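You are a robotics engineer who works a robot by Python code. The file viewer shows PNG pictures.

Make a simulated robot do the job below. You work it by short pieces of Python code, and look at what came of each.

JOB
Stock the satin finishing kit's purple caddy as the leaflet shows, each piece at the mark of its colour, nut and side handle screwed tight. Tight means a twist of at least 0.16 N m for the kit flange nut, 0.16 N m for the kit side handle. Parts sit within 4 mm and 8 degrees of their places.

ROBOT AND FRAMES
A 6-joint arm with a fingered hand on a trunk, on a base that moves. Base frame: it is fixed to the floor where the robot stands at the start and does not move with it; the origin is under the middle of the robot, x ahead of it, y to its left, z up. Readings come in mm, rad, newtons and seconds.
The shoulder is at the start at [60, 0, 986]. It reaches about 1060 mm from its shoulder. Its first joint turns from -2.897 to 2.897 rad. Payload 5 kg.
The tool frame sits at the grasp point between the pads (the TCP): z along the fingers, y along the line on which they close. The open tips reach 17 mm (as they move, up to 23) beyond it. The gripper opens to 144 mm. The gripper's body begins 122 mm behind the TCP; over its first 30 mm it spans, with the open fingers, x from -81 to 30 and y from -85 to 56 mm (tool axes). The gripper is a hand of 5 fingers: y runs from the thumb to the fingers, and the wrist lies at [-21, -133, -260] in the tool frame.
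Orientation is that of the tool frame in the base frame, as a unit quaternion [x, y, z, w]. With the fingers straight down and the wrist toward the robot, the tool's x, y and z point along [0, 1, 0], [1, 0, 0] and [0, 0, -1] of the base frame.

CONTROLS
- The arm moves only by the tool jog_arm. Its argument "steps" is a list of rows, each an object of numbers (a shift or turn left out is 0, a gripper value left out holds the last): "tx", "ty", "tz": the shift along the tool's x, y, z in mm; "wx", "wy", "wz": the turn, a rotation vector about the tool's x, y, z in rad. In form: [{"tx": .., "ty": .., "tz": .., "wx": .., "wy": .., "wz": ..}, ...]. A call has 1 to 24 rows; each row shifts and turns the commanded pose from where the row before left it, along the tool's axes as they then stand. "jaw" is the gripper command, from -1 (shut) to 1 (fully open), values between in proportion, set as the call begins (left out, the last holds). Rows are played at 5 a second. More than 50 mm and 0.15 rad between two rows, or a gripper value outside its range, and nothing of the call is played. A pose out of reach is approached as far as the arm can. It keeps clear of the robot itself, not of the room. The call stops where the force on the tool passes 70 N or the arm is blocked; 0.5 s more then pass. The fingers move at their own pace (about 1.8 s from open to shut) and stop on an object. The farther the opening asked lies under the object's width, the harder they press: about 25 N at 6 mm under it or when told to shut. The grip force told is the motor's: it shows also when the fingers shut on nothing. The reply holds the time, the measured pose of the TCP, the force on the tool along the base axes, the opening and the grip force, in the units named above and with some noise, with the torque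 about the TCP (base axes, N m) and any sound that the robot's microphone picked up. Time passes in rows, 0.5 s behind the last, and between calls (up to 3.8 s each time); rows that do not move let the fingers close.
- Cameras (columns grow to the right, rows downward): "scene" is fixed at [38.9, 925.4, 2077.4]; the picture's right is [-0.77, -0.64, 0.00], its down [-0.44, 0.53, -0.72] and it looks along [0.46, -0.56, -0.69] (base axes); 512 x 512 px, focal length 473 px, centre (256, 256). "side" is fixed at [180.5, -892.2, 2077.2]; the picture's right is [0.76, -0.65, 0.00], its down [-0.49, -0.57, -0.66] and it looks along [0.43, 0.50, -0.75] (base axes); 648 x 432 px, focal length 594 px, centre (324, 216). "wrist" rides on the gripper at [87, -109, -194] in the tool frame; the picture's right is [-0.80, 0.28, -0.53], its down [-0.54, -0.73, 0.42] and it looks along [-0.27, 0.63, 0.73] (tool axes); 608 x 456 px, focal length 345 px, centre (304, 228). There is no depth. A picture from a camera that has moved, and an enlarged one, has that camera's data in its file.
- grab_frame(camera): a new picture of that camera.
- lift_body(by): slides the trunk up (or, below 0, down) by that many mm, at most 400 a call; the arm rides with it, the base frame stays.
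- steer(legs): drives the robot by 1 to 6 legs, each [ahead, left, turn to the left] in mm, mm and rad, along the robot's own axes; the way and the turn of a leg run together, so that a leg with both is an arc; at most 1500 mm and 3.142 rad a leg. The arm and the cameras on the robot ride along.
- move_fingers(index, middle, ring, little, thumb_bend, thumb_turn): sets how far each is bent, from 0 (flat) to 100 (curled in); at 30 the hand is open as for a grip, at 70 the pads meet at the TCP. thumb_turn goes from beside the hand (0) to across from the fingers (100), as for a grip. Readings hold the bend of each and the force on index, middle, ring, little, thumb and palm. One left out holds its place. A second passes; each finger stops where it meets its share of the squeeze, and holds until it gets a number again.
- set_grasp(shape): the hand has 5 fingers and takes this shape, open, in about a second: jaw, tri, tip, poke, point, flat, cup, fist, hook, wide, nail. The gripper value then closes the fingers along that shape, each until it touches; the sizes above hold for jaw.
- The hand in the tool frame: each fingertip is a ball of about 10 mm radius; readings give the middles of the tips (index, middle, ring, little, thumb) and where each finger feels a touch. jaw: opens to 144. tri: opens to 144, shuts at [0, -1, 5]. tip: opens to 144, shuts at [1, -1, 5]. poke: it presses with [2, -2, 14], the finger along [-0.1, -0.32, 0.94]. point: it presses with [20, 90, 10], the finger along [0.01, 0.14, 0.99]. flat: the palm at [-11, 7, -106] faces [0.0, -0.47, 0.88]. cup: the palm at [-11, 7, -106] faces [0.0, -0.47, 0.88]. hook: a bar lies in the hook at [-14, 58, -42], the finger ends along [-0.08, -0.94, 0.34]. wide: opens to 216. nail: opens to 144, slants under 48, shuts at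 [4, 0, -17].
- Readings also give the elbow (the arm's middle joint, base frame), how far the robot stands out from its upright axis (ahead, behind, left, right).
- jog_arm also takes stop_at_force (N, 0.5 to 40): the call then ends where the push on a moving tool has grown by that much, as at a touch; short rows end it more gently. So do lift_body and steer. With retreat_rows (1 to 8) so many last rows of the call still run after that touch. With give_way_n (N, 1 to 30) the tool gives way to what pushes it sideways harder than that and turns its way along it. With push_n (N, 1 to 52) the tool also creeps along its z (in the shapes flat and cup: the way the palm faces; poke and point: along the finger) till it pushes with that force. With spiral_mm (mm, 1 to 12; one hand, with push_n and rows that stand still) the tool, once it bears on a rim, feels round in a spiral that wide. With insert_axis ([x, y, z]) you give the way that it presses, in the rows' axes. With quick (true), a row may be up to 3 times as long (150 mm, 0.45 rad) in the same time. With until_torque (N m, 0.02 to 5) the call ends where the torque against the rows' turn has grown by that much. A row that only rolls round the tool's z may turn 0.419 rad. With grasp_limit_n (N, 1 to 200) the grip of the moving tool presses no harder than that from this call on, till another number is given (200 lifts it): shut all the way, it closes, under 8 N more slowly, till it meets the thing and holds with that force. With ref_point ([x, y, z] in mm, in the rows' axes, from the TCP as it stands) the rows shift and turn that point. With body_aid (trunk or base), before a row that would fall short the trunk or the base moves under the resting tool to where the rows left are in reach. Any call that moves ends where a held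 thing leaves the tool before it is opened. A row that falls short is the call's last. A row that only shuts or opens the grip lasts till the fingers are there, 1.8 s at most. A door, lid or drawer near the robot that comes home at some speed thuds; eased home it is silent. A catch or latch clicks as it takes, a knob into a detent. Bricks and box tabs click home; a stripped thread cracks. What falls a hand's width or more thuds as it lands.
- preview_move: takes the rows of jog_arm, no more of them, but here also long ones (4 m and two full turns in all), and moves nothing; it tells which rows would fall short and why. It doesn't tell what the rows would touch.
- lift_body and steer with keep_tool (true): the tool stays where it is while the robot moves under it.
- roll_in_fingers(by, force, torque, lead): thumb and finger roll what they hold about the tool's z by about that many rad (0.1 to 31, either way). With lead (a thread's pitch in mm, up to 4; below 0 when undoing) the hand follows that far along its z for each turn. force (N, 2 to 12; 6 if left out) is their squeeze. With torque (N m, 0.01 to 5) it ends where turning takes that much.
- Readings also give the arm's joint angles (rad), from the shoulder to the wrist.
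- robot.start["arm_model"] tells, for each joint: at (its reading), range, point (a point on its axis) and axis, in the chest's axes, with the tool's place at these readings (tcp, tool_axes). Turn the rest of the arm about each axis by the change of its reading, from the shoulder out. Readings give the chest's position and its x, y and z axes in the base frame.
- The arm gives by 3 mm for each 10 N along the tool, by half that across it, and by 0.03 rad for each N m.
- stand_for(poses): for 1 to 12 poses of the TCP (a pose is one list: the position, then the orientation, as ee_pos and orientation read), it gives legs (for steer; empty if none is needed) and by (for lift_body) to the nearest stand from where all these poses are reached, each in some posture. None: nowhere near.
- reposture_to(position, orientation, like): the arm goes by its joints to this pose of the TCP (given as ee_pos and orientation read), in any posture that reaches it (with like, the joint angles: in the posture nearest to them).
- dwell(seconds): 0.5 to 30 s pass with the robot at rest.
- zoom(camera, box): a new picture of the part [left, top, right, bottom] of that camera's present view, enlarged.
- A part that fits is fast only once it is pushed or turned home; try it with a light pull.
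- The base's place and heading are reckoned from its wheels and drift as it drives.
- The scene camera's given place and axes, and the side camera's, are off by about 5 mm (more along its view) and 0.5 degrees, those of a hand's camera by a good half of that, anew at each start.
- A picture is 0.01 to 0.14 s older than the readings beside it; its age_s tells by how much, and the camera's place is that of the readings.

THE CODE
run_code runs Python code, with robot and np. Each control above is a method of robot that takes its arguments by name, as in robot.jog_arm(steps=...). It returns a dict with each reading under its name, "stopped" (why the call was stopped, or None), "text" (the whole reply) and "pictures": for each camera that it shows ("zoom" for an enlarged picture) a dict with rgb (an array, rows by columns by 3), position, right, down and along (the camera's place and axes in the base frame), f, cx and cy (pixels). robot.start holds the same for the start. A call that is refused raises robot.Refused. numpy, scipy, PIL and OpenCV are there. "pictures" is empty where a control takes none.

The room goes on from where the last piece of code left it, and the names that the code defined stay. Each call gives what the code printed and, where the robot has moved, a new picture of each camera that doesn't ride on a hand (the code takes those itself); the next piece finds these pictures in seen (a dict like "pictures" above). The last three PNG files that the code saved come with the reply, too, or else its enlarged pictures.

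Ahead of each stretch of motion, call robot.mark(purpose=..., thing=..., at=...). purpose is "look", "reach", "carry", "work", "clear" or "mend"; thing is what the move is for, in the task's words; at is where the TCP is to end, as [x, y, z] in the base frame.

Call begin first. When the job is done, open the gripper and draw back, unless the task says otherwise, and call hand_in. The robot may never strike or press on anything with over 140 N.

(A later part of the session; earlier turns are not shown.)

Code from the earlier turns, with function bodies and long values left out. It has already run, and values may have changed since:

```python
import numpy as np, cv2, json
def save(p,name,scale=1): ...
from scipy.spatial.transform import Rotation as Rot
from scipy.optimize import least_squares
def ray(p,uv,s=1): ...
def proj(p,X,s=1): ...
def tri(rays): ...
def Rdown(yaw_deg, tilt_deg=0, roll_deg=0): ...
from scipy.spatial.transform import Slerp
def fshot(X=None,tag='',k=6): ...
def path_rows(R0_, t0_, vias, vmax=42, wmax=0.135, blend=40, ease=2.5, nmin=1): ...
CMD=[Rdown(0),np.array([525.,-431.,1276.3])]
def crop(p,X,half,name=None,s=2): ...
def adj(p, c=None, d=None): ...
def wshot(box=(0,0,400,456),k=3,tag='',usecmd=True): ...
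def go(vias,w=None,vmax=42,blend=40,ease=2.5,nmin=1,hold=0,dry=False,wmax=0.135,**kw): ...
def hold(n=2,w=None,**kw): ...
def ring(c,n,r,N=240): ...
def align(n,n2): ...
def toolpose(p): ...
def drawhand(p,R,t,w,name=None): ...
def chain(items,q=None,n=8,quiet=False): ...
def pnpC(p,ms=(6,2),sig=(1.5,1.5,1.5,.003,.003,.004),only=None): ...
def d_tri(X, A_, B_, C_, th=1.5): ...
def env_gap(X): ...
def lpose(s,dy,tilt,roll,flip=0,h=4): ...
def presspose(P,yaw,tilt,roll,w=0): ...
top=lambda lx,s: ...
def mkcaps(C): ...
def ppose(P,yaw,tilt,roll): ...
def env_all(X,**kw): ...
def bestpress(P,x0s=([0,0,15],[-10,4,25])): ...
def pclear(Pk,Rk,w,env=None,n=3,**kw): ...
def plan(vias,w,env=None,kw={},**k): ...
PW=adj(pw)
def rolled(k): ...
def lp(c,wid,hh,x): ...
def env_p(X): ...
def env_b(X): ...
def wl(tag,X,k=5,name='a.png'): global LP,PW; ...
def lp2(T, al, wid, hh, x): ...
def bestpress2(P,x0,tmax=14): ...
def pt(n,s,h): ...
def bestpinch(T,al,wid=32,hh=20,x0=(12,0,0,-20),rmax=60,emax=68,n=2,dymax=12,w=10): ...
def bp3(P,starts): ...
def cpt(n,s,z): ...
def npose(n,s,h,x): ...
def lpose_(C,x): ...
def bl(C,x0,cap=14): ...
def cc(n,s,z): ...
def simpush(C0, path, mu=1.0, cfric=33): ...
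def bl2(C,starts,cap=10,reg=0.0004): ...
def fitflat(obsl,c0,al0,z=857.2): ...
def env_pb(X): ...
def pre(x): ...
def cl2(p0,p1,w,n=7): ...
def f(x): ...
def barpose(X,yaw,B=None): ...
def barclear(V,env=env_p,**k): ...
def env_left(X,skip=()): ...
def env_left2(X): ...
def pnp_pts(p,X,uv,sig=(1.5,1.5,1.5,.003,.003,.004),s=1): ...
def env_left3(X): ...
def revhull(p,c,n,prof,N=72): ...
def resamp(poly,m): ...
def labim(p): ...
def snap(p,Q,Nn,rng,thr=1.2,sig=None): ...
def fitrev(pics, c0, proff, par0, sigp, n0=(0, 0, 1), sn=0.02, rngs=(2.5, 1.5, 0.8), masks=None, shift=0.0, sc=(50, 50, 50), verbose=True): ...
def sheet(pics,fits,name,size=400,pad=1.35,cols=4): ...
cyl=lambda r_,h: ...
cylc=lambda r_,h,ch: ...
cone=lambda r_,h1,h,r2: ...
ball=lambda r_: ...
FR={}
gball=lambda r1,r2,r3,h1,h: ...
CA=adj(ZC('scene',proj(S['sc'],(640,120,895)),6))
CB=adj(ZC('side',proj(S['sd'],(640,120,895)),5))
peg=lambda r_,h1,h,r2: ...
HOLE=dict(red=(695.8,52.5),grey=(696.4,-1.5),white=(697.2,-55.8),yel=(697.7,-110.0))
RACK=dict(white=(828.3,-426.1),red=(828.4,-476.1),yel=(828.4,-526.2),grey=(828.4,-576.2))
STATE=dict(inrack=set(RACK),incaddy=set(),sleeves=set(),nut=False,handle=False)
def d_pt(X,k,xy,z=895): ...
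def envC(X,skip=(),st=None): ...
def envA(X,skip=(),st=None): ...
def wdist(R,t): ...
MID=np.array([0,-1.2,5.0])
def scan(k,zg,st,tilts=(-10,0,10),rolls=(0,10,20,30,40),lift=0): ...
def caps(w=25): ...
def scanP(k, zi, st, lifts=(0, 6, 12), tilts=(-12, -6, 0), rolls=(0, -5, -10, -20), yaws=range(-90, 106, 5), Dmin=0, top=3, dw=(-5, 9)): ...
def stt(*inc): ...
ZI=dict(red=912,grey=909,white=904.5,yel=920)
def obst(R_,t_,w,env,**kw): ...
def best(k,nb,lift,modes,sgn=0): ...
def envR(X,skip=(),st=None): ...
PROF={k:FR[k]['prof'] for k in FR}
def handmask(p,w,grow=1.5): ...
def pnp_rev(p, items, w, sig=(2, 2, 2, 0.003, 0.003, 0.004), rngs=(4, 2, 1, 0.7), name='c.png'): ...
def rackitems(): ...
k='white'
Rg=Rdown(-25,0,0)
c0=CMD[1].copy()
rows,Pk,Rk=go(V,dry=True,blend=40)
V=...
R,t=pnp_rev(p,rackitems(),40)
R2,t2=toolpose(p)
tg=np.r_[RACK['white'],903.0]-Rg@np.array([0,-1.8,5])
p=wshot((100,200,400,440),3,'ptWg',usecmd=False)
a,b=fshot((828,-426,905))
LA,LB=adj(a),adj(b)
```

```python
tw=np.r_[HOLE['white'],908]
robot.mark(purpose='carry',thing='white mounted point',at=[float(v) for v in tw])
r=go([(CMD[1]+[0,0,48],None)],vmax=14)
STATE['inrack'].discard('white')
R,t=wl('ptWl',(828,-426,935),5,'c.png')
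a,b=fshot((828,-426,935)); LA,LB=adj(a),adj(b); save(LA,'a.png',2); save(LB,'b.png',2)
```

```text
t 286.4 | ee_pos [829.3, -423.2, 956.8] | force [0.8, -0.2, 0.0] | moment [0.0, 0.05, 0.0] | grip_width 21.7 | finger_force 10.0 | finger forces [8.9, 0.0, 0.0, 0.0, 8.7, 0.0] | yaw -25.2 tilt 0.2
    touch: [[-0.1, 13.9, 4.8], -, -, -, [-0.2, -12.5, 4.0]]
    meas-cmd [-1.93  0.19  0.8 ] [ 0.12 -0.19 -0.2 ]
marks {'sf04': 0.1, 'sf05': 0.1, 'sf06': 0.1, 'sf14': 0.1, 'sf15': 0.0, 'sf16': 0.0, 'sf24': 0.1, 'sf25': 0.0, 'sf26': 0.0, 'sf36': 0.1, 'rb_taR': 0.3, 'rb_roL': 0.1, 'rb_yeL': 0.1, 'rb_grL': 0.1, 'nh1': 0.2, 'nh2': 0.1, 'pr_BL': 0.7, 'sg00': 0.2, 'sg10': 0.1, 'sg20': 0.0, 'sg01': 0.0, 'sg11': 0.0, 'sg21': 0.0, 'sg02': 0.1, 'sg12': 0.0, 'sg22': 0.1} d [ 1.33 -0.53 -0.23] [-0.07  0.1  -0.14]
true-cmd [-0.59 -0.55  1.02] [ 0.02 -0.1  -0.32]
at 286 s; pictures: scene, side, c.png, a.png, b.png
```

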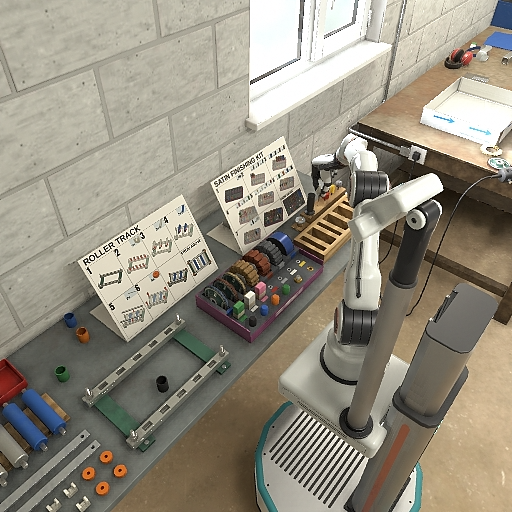

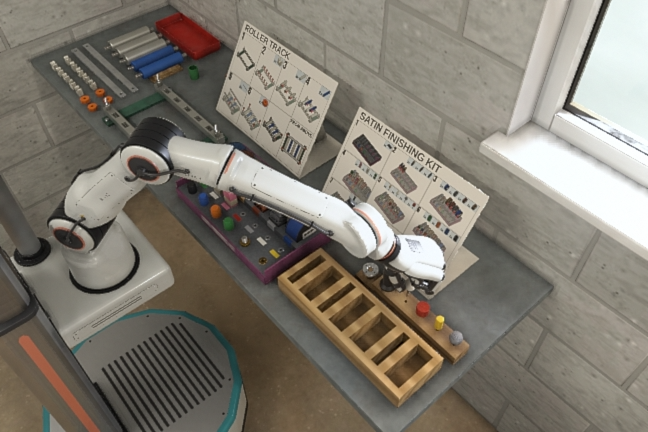

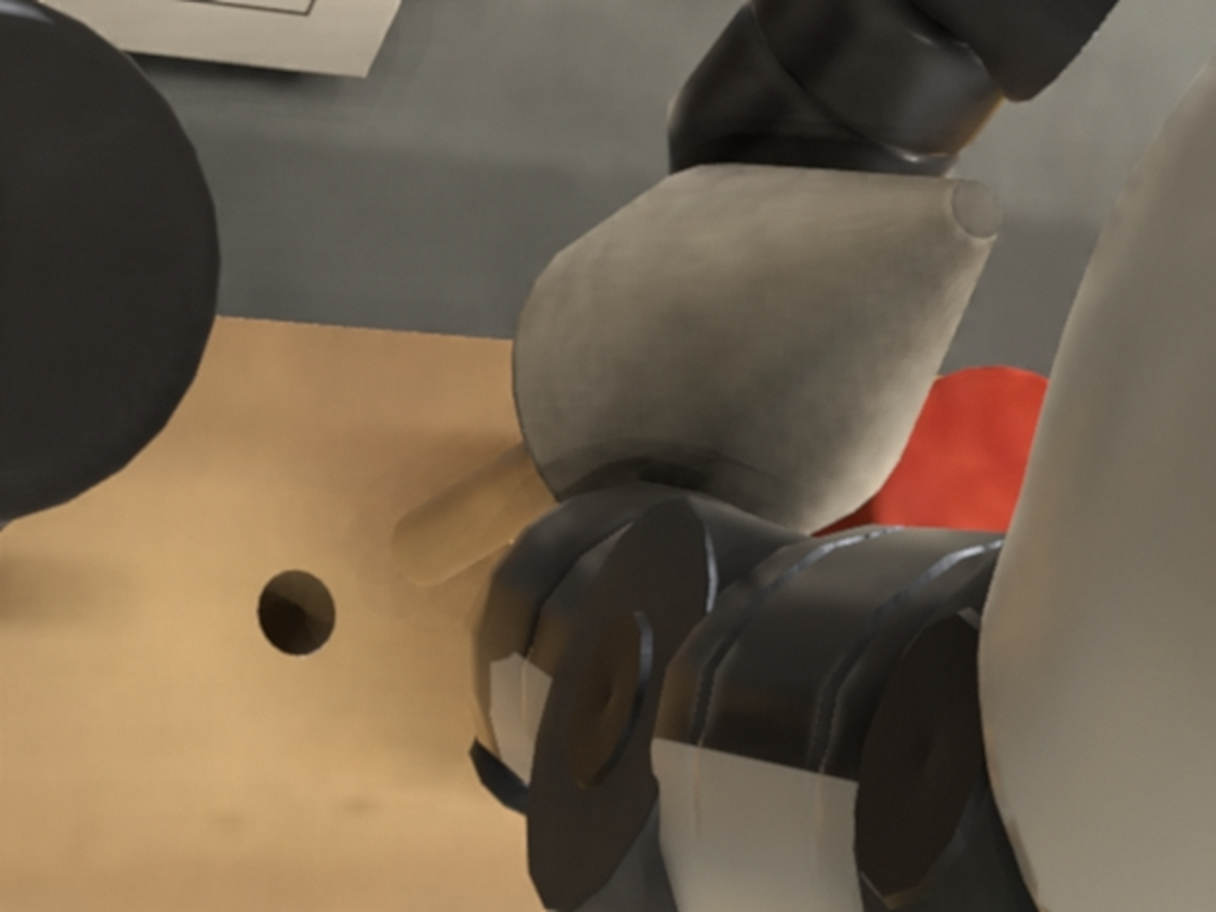

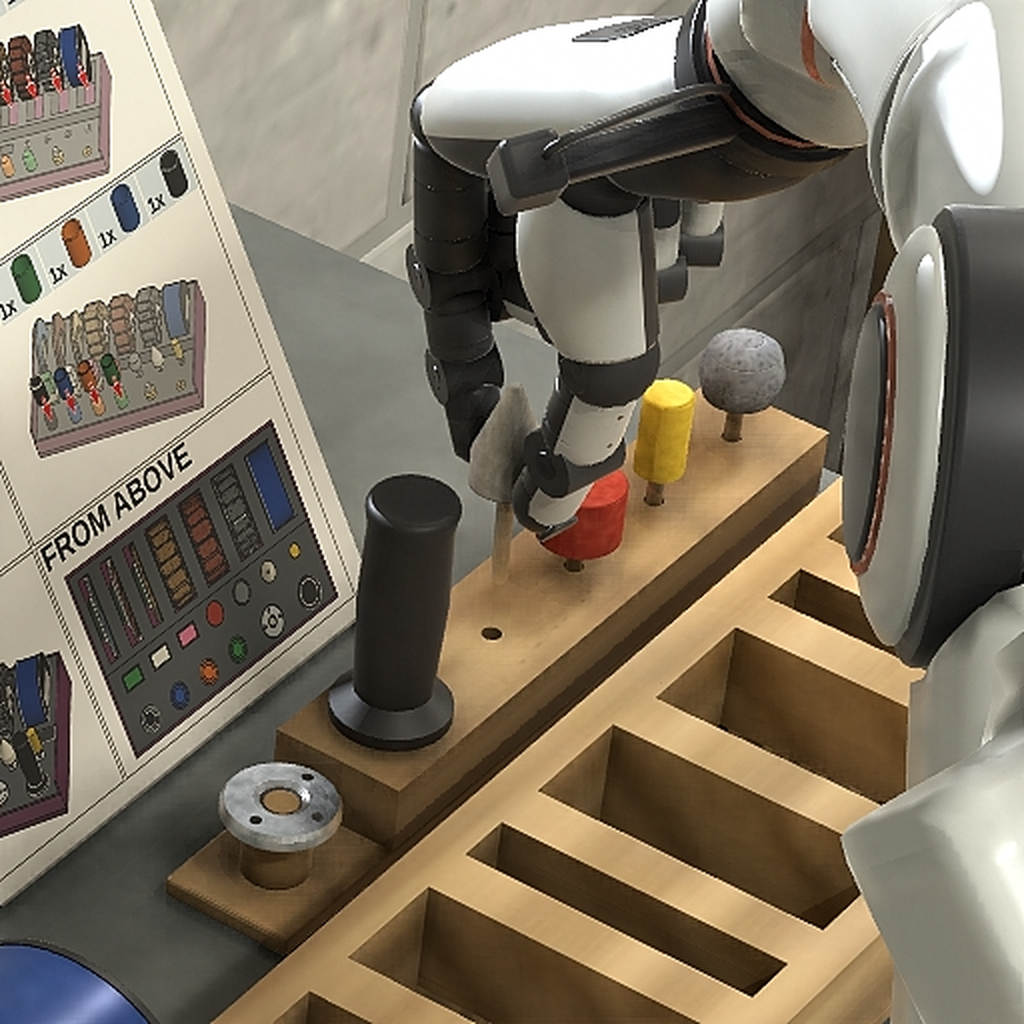

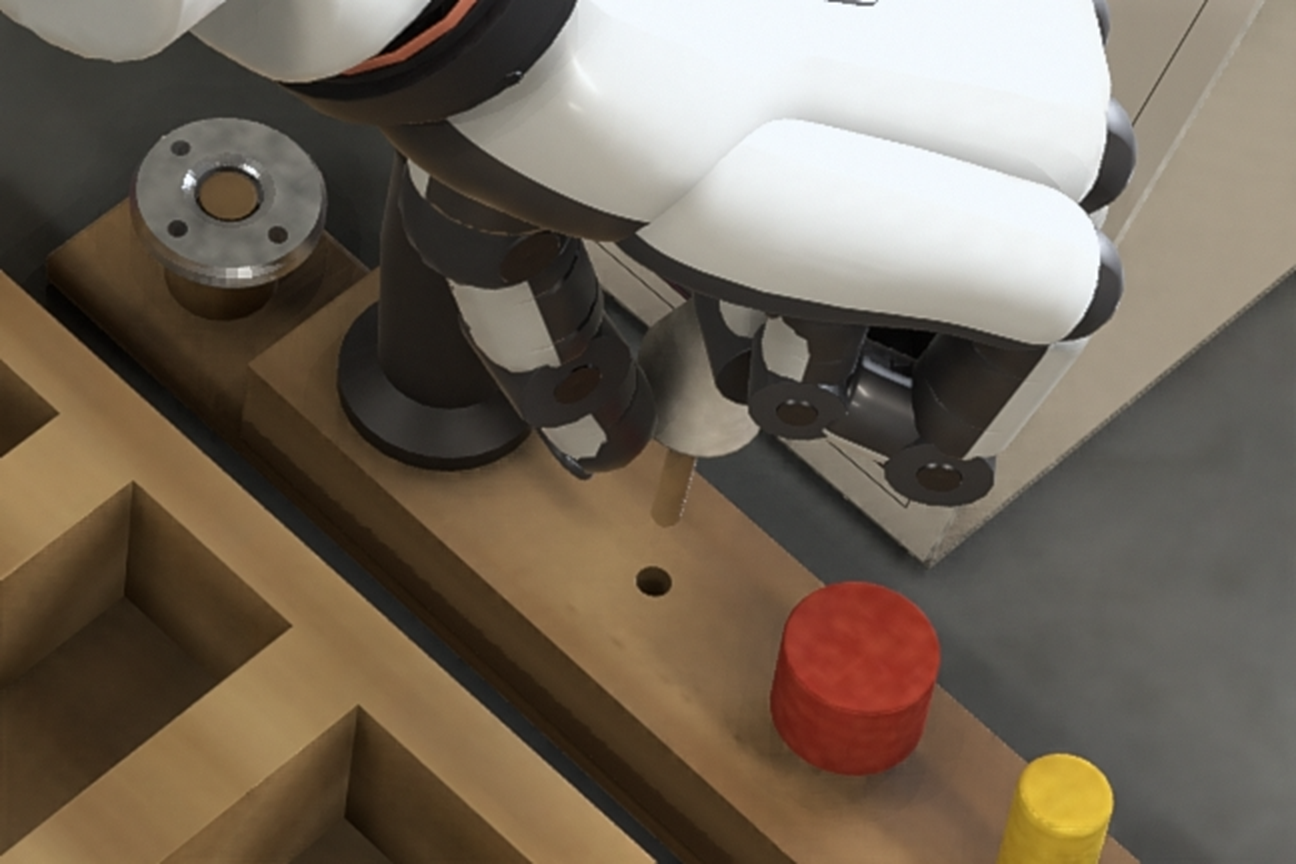

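```python
tip,e=tri([ray(PW,(421,552),2),ray(LA,(499,581),2),ray(LB,(666,513),2)]); print(tip,np.round(e,2))
top,e=tri([ray(PW,(977,208),2),ray(LA,(514,387),2)]); print(top,np.round(e,2))
ho,e=tri([ray(PW,(296,612),2),ray(LA,(492,633),2),ray(LB,(653,581),2)]); print(ho,np.round(e,2))
n=(top-tip)/np.linalg.norm(top-tip); print(np.linalg.norm(top-tip),n)
PIN=(R.T@(tip-t),R.T@n); print(PIN)
def ptpose(X,yaw,roll=0,tilt=0):
    # tool pose that puts the held thing's foot at X with its axis upright, near the given attitude
    R0=Rdown(yaw,tilt,roll); Rt=align(R0@PIN[1],(0,0,1))@R0; return np.array(X,float)-Rt@PIN[0],Rt
def heldclear(V,env,L=74,r_=4,rh=13,**k):
    V=[(v[0],Rdown(v[1]) if np.isscalar(v[1]) else (CMD[0] if v[1] is None else v[1])) for v in V]
    rows,Pk,Rk=path_rows(CMD[0],CMD[1],V,k.get('vmax',42),0.135,k.get('blend',40),2.5); out=[]
    s=np.linspace(0,len(Pk)-1,3*len(Pk)-2); Rr=Slerp(np.arange(len(Pk)),Rk)(s).as_matrix(); Pp=np.stack([np.interp(s,np.arange(len(Pk)),Pk[:,j]) for j in range(3)],1)
    zs=np.linspace(r_,L,8); rr=np.where(zs>36+rh*0.5,rh,r_)
    for P_,R_ in zip(Pp,Rr):
        X=(PIN[0]+zs[:,None]*PIN[1])@R_.T+P_; d=env(X); out.append(min((v-rr).min() for v in d.values()))
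    print('held',np.round(out[::3]).astype(int).tolist(),'min',round(min(out[3:-3]),1)); return min(out)
CMD[0],CMD[1]=R,t
tp,Rp=ptpose((*HOLE['white'],886),-88)
V=[((790,-420,990),Rdown(-28)),((700,-300,1000),Rdown(-50)),((690,-90,1000),Rdown(-82)),(tp+[0,0,35],Rp),(tp,Rp)]
plan(V,22,envA,blend=35); heldclear(V,envA,blend=35); chain(V); print(tp, wdist(Rp,tp))
```

```text
[ 828.31 -425.82  903.92] [0.35 0.51 0.54]
[ 833.66 -429.58  978.43] [0.24 0.24]
[ 828.32 -425.87  880.93] [0.12 0.14 0.14]
74.79718115932722 [ 0.07 -0.05  1.  ]
(array([ 0.95, -1.69, 53.09]), array([-0.01,  0.09, -1.  ]))
clear [27, 31, 38, 33, 41, 63, 85, 85, 83, 70, 64, 59, 42, 27, 23] min 22.7 top th0
held [23, 31, 32, 36, 45, 47, 49, 50, 50, 45, 44, 43, 29, 16, 5] min 15.8
[ 790 -420  990] [ 1.    0.52  1.41  0.26  0.81 -1.01] err 0.0 0.0 minbend 0.8
[ 700 -300 1000] [ 0.91  0.04  2.01 -0.07  0.51 -0.22] err 0.0 0.0 minbend 0.51
[ 690  -90 1000] [ 0.29 -0.25  2.31 -1.04  1.09  1.26] err 0.0 0.0 minbend 0.5
[697. -53. 974.] [ 0.09 -0.16  2.33 -1.21  1.26  1.56] err 0.0 0.0 minbend 1.11
[697. -53. 939.] [ 0.09 -0.1   2.37 -1.23  1.18  1.68] err 0.0 0.0 minbend 1.18
[696.88 -52.84 939.05] 363.9947919530321
at 286 s; pictures: none, as the robot has not moved
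```

```python
r=go(V,blend=35)
def ptlook(k,tag,dz=12):
    global LA,LB
    X=np.r_[HOLE[k],881+dz]
    R,t=wl(tag,X,6,'c.png'); a,b=fshot(X); LA,LB=adj(a),adj(b)
    f0=t+R@PIN[0]; n=R@PIN[1]; print('foot',f0,'axis',n.round(3))
    global CA,CB
    CA=crop(LA,X,85,'a.png',6); CB=crop(LB,X,125,'b.png',4)
    for nm,p,s in(('CA',CA,6),('CB',CB,4),('PW',PW,2)): print(nm,'foot',proj(p,f0,s).round(),'+25',proj(p,f0+25*n,s).round(),'hole',proj(p,np.r_[HOLE[k],881],s).round())
    return R,t
R,t=ptlook('white','ptW2')
```

```text
t 290.4 | ee_pos [696.7, -49.7, 939.4] | force [-0.4, -0.8, 0.1] | moment [0.01, 0.0, -0.03] | grip_width 21.7 | finger_force 9.6 | finger forces [8.8, 0.0, 0.0, 0.0, 8.8, 0.0] | yaw -87.9 tilt 5.3
    touch: [[-0.2, 14.1, 4.9], -, -, -, [0.0, -12.2, 3.9]]
    meas-cmd [-1.22 -0.25  0.35] [-0.23  0.09  0.02]
marks {'sf01': 0.1, 'sf02': 0.1, 'sf03': 0.0, 'sf04': 0.2, 'h_grey': 0.1, 'h_white': 0.1, 'h_yel': 0.0, 'tag_grey': 0.1, 'ttag5': 0.3, 'rk_blL': 0.3, 'rk_blR': 0.3, 'rk_taL': 0.1, 'rk_taR': 0.2, 'rk_roL': 0.1, 'rk_roR': 0.4, 'rk_yeL': 0.1, 'rk_yeR': 0.3, 'rk_grL': 0.3, 'rk_grR': 0.2, 'rb_reL': 0.1, 'rb_reR': 0.1, 'rb_blL': 0.2, 'rb_blR': 0.2, 'rb_taL': 0.1, 'rb_taR': 0.2, 'rb_roL': 0.1, 'rb_yeL': 0.2, 'rb_grL': 0.2, 'rb_outR': 0.4, 'pr_FL': 0.3, 'pr_BL': 0.3, 'pr_FR': 0.3, 'sg00': 0.3, 'sg10': 0.4, 'sg01': 0.1, 'sg11': 0.1, 'sg02': 0.0, 'sg12': 0.1} d [ 1.13 -1.    1.  ] [ 0.06  0.03 -0.07]
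true-cmd [ 0.52 -1.14  1.17] [-0.22  0.13 -0.01]
foot [697.6  -57.15 887.18] axis [0. 0. 1.]
CA foot [516. 547.] +25 [530. 366.] hole [507. 601.]
CB foot [519. 542.] +25 [501. 392.] hole [513. 573.]
PW foot [566. 462.] +25 [761. 341.] hole [519. 510.]
at 290 s; pictures: scene, side, c.png, a.png, b.png
```

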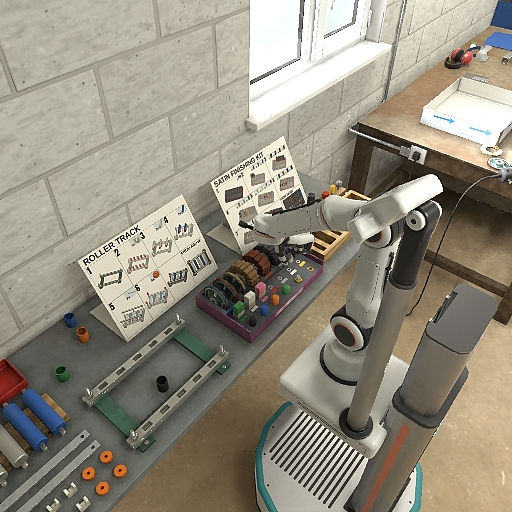

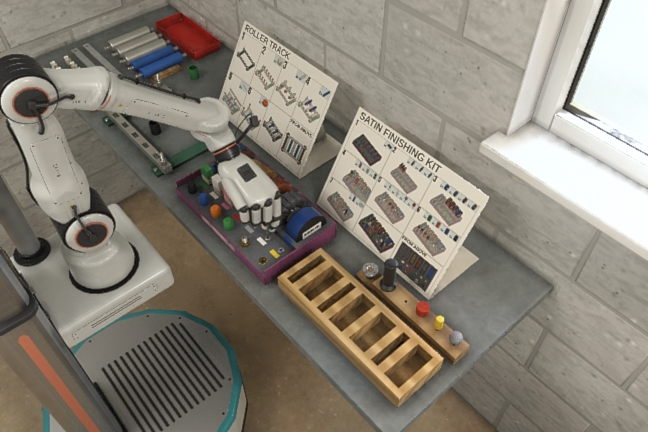

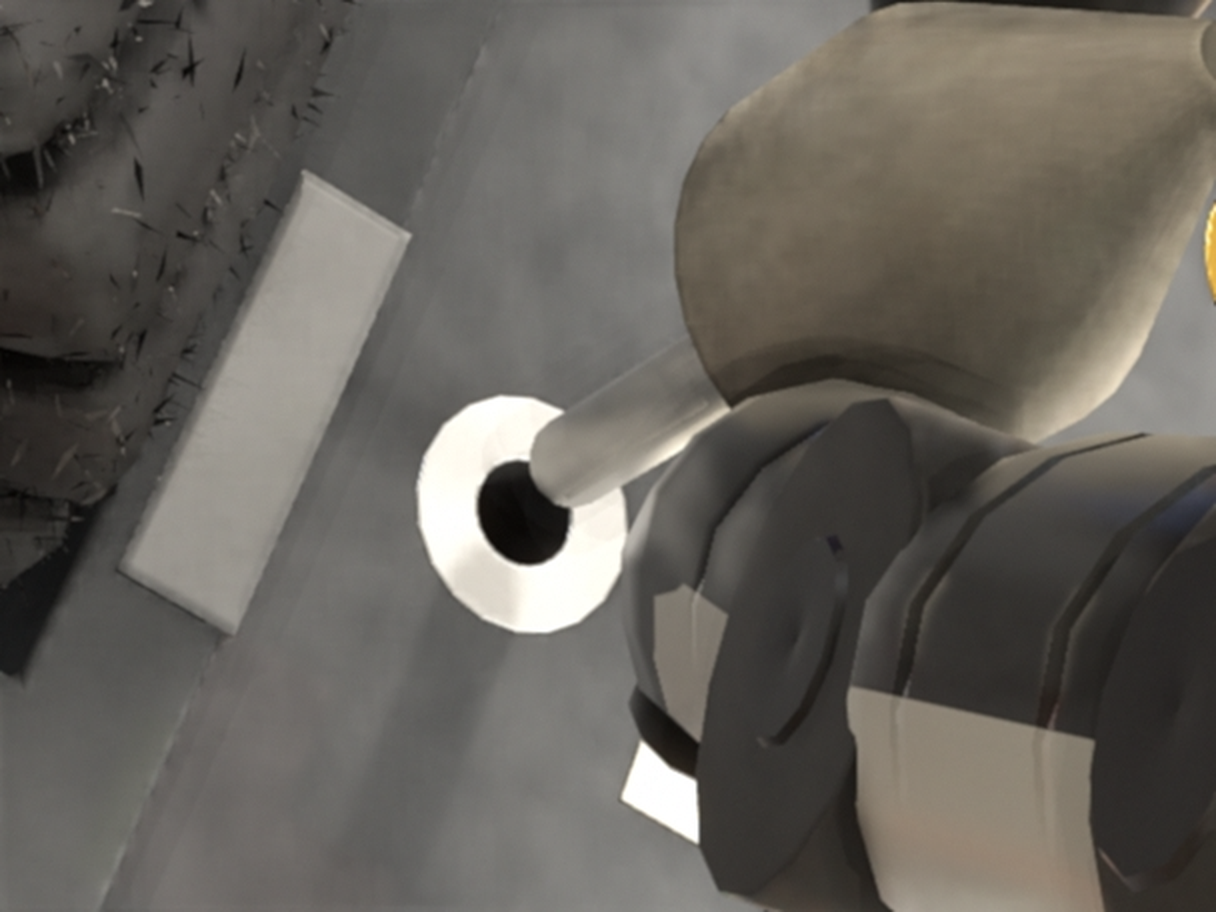

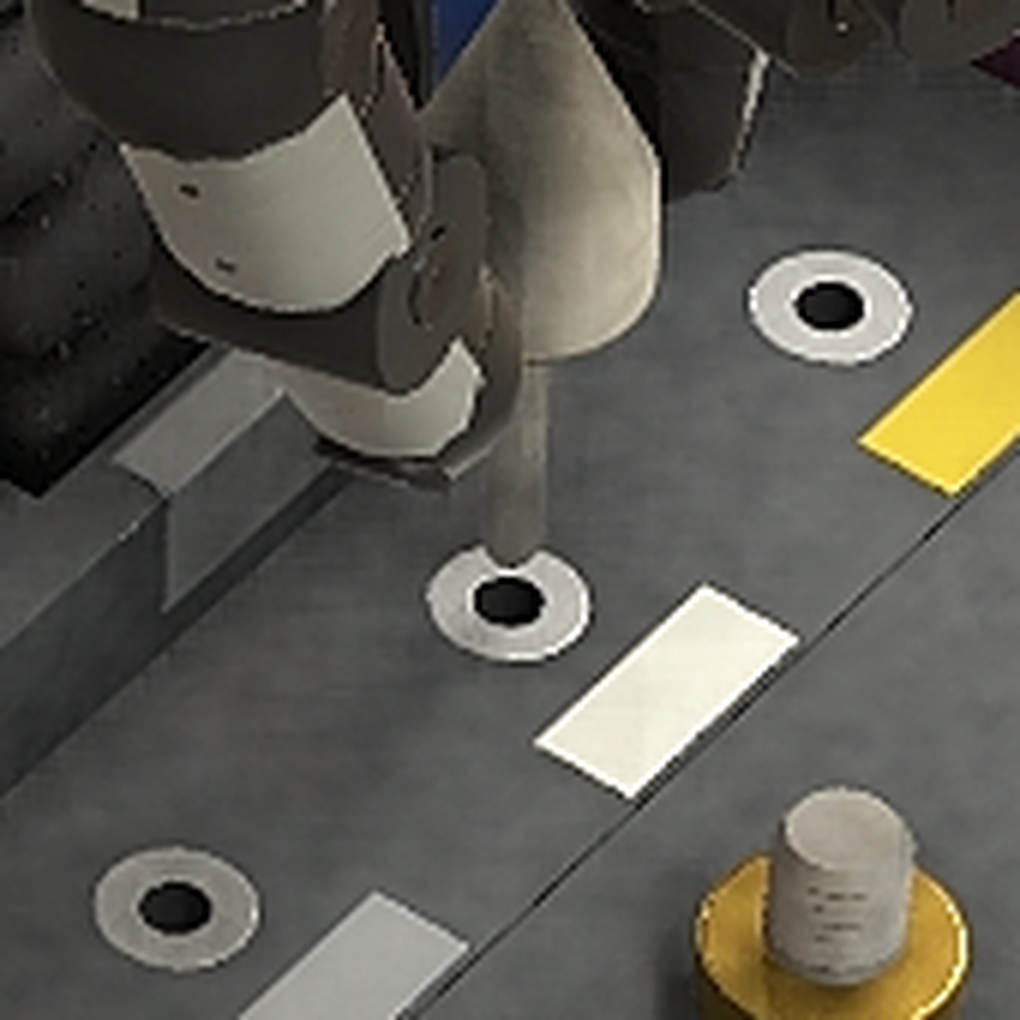

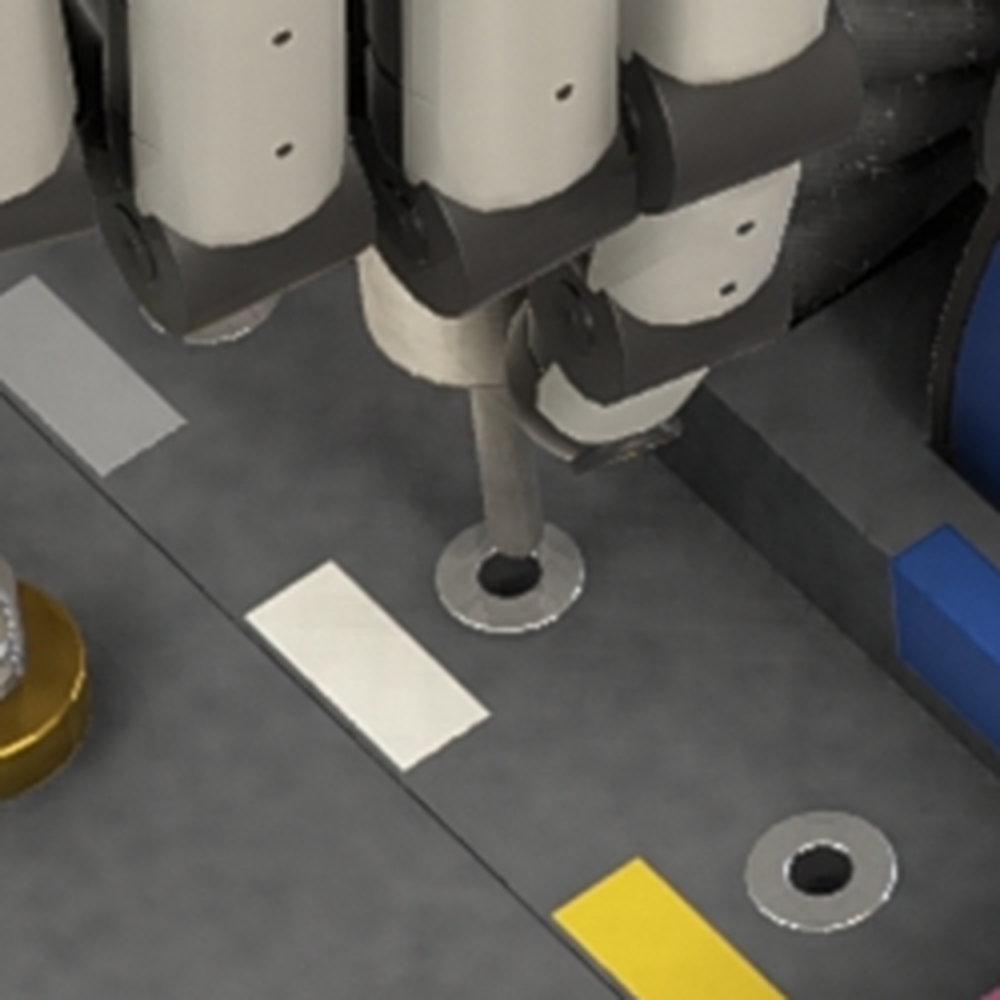

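```python
tip,e=tri([ray(PW,(568,461),2),ray(CA,(516,549),6),ray(CB,(514,535),4)]); print(tip,np.round(e,2))
ho,e=tri([ray(PW,(524,513),2),ray(CA,(508,601),6),ray(CB,(510,574),4)]); print(ho,np.round(e,2))
dd=ho-tip; print(dd)
if np.abs(dd[:2]).max()<2.5:
    c0=CMD[1]+dd
    r=go([(c0+[0,0,2.0],None)],vmax=4)
    R2,t2=wl('ptW3',np.r_[HOLE['white'],890],6,'c.png'); e=tip+(t2+R2@PIN[0])-(t+R@PIN[0])-ho; print('tip rel hole',e)
    if np.abs(e[:2]).max()<1.0:
        c0=CMD[1]-e
        r=go([(c0+[0,0,1.0],None),(c0+[0,0,-22],None)],vmax=3,blend=0.3,ease=1,stop_at_force=3); print(r['stopped'])
a,b=fshot(np.r_[HOLE['white'],895]); LA,LB=adj(a),adj(b); crop(LA,np.r_[HOLE['white'],895],128,'a.png',4); crop(LB,np.r_[HOLE['white'],895],170,'b.png',3);
```

```text
[697.48 -56.78 887.64] [0.31 0.25 0.19]
[696.9  -55.81 881.01] [0.1  0.2  0.14]
[-0.57  0.96 -6.63]
t 291.2 | ee_pos [696.2, -48.9, 934.2] | force [-0.4, 0.0, -0.2] | moment [0.02, -0.01, 0.01] | grip_width 21.7 | finger_force 10.6 | finger forces [8.8, 0.0, 0.0, 0.0, 8.8, 0.1] | yaw -87.9 tilt 5.3
    touch: [[0.0, 14.6, 5.3], -, -, -, [-0.6, -12.3, 4.4]]
    meas-cmd [-1.14 -0.41 -0.22] [-0.23  0.09  0.02]
marks {'sf01': 0.0, 'sf02': 0.1, 'sf03': 0.1, 'h_grey': 0.1, 'h_yel': 0.1, 'tag_grey': 0.1, 'ttag5': 0.2, 'rk_blL': 0.3, 'rk_blR': 0.3, 'rk_taL': 0.1, 'rk_taR': 0.2, 'rk_roL': 0.1, 'rk_roR': 0.4, 'rk_yeL': 0.2, 'rk_yeR': 0.2, 'rk_grL': 0.2, 'rk_grR': 0.3, 'rb_reL': 0.0, 'rb_reR': 0.1, 'rb_blL': 0.2, 'rb_blR': 0.2, 'rb_taL': 0.2, 'rb_taR': 0.2, 'rb_roL': 0.0, 'rb_yeL': 0.3, 'rb_grL': 0.1, 'rb_outR': 0.4, 'pr_FL': 0.3, 'pr_BL': 0.3, 'pr_FR': 0.3, 'sg00': 0.3, 'sg10': 0.4, 'sg01': 0.1, 'sg11': 0.1, 'sg02': 0.1} d [ 0.93 -1.18  0.44] [ 0.01 -0.04 -0.07]
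true-cmd [ 0.46 -0.87  0.13] [-0.26  0.13 -0.03]
tip rel hole [-0.06  0.23  0.97]
t 293.5 | ee_pos [695.8, -49.4, 911.1] | force [0.2, -0.3, 0.5] | moment [0.04, 0.01, 0.0] | grip_width 23.2 | finger_force 9.9 | finger forces [9.5, 0.0, 0.0, 0.0, 9.6, 0.1] | yaw -87.9 tilt 5.3
    touch: [[0.3, 13.2, 4.3], -, -, -, [0.8, -12.0, 3.9]]
    meas-cmd [-1.6  -0.68 -0.35] [-0.23  0.09  0.02]
None
at 293 s; pictures: scene, side, c.png, a.png, b.png
```

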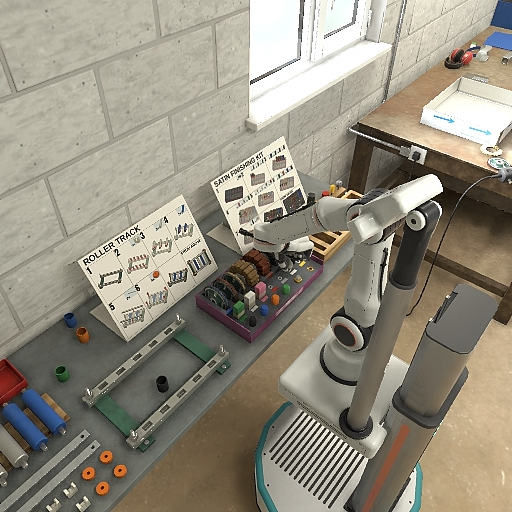

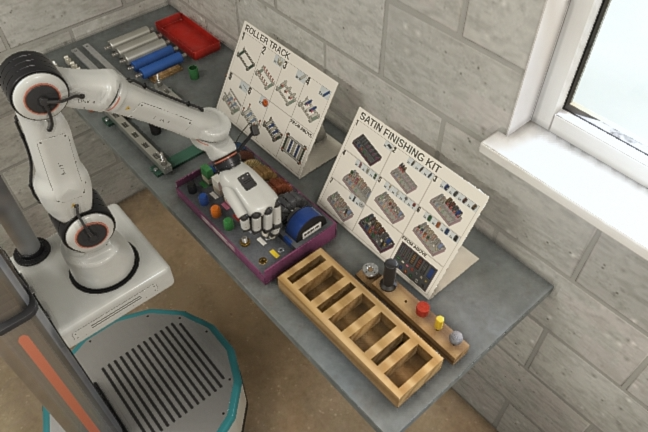

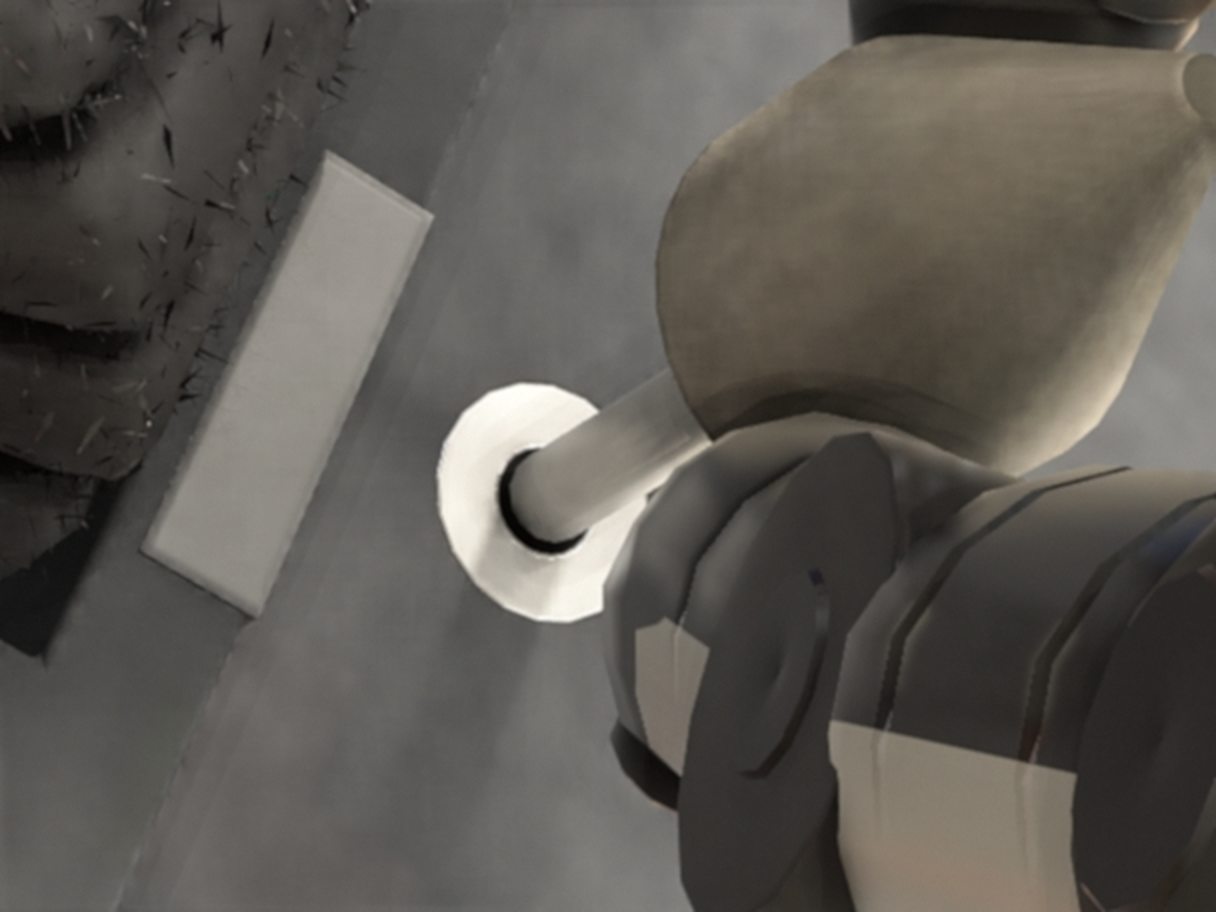

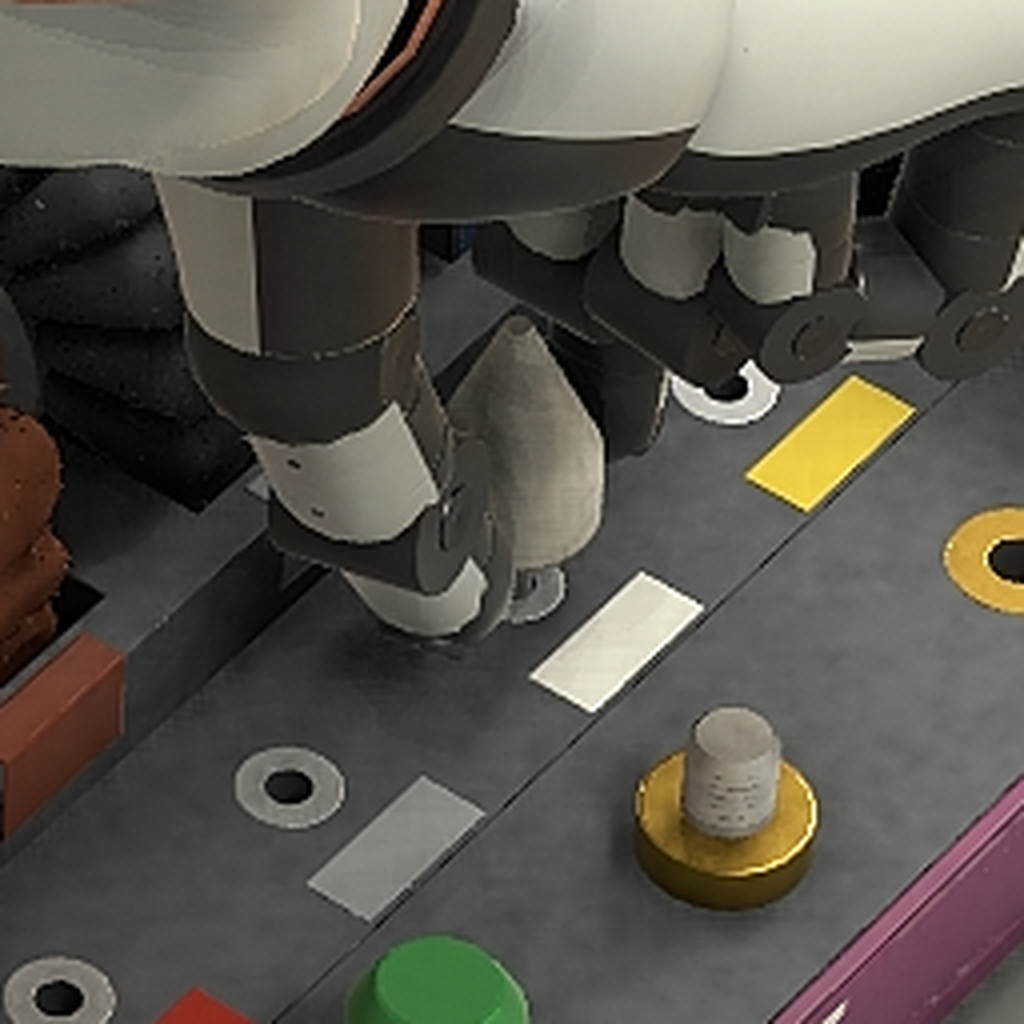

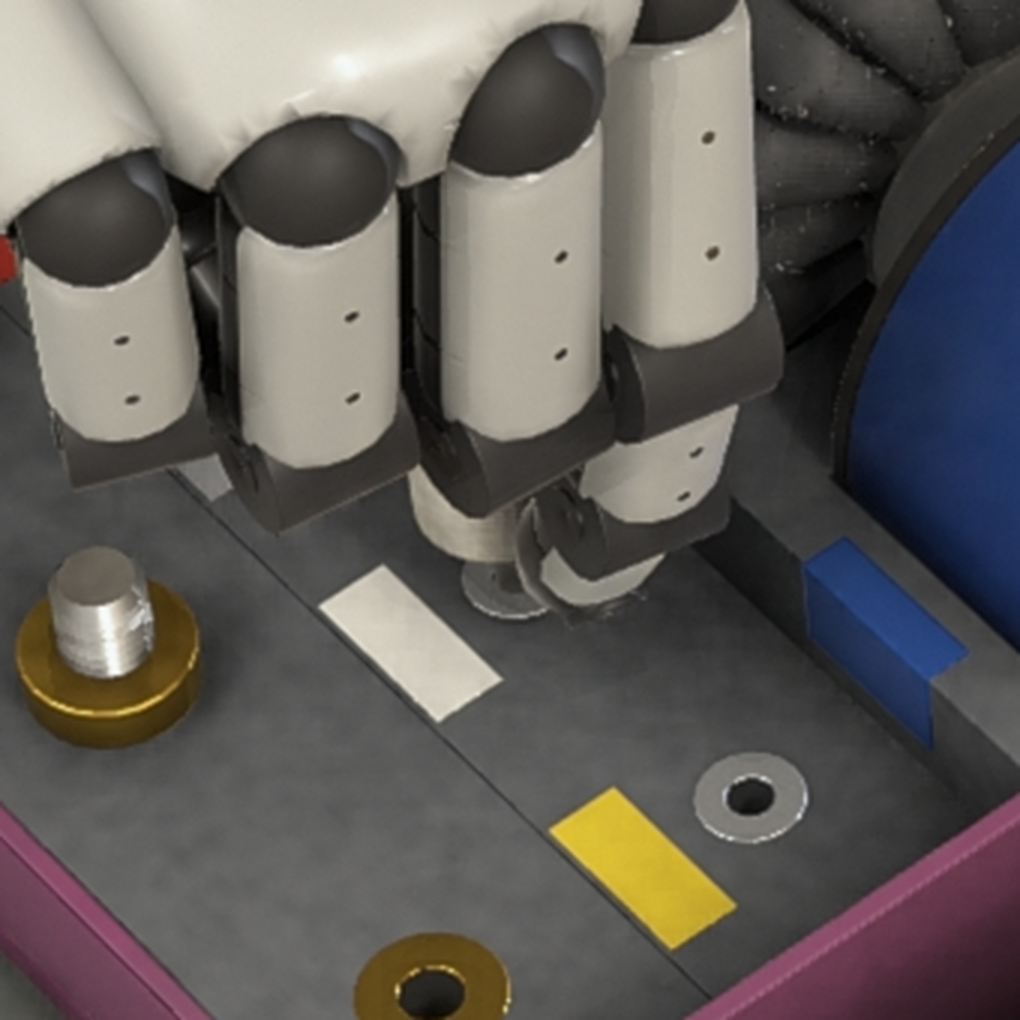

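```python
R2,t2=wl('ptW4',np.r_[HOLE['white'],905],5,'c.png')
f0=t2+R2@PIN[0]; n=R2@PIN[1]; print('foot if unshifted',f0,n)
CA=crop(LA,np.r_[HOLE['white'],895],128)
print(proj(PW,f0+74.8*n,2),proj(CA,f0+74.8*n,4))
```

```text
marks {'sf01': 0.0, 'h_grey': 0.1, 'tag_grey': 0.1, 'ttag5': 0.2, 'rk_blL': 0.5, 'rk_blR': 0.2, 'rk_taL': 0.1, 'rk_taR': 0.2, 'rk_roL': 0.1, 'rk_roR': 0.3, 'rk_yeL': 0.1, 'rk_yeR': 0.3, 'rk_grL': 0.2, 'rk_grR': 0.3, 'rb_reL': 0.1, 'rb_reR': 0.1, 'rb_blL': 0.2, 'rb_blR': 0.2, 'rb_taL': 0.2, 'rb_taR': 0.2, 'rb_roL': 0.1, 'rb_yeL': 0.3, 'rb_grL': 0.1, 'rb_outR': 0.3, 'pr_FL': 0.2, 'pr_BL': 0.4, 'pr_FR': 0.2, 'sg00': 0.2, 'sg01': 0.1} d [ 0.33 -0.55  0.37] [ 0.01  0.07 -0.01]
true-cmd [-0.39 -0.88  0.21] [-0.22  0.16  0.  ]
foot if unshifted [696.15 -56.15 858.62] [0. 0. 1.]
[858.13 312.65] [535.95 329.38]
at 293 s; pictures: c.png
```

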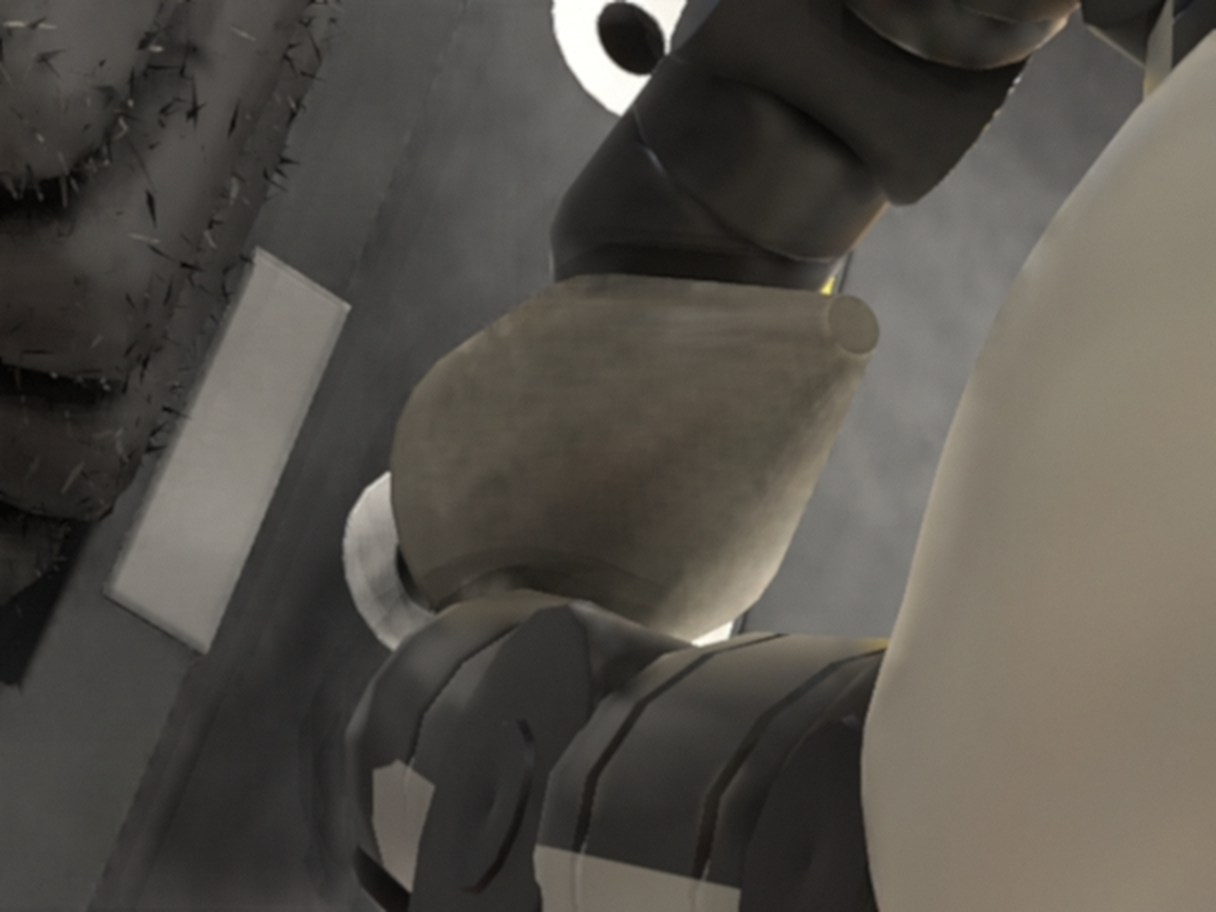

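```python
print(tri([ray(PW,(853,324),2),ray(CA,(519,325),4)]))
r=go([(CMD[1]+[0,0,-4],None)],vmax=1.5,ease=1,stop_at_force=2); print(r['stopped'])
R2,t2=wl('ptW5',np.r_[HOLE['white'],905],5,'c.png'); print('foot',t2+R2@PIN[0])
```

```text
(array([697.58, -53.15, 935.56]), [np.float64(0.013938770460346665), np.float64(0.013938770460433018)])
t 294.9 | ee_pos [696.6, -47.4, 909.4] | force [-0.6, -1.8, -1.1] | moment [0.01, 0.01, -0.02] | grip_width 23.2 | finger_force 9.7 | finger forces [9.7, 0.0, 0.0, 0.1, 8.9, 0.1] | yaw -87.9 tilt 5.3
    touch: [[-0.6, 13.7, 6.3], -, -, -, [0.1, -12.1, 3.8]] / stopped in row 4: the force on the tool changed by as much as was asked; the commanded pose now lies on the row's line, as far along as the tool got
    cmd [696.36 -52.1  909.4 ]
stopped in row 4: the force on the tool changed by as much as was asked; the commanded pose now lies on the row's line, as far along as the tool got
marks {'sf01': 0.0, 'h_grey': 0.1, 'tag_grey': 0.1, 'ttag5': 0.2, 'rk_blL': 0.9, 'rk_blR': 0.2, 'rk_taL': 0.1, 'rk_taR': 0.2, 'rk_roL': 0.2, 'rk_roR': 0.3, 'rk_yeL': 0.1, 'rk_yeR': 0.3, 'rk_grL': 0.2, 'rk_grR': 0.2, 'rb_reL': 0.0, 'rb_reR': 0.1, 'rb_blL': 0.3, 'rb_blR': 0.2, 'rb_taL': 0.2, 'rb_taR': 0.3, 'rb_roL': 0.1, 'rb_yeL': 0.2, 'rb_grL': 0.2, 'rb_outR': 0.3, 'pr_FL': 0.1, 'pr_BL': 0.3, 'pr_FR': 0.2, 'sg00': 0.4, 'sg01': 0.1} d [ 0.5  -1.3   0.21] [ 0.07  0.03 -0.05]
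true-cmd [ 0.27 -0.36 -0.38] [-0.24  0.17 -0.01]
foot [696.79 -55.65 855.99]
at 295 s; pictures: scene, side, c.png
```

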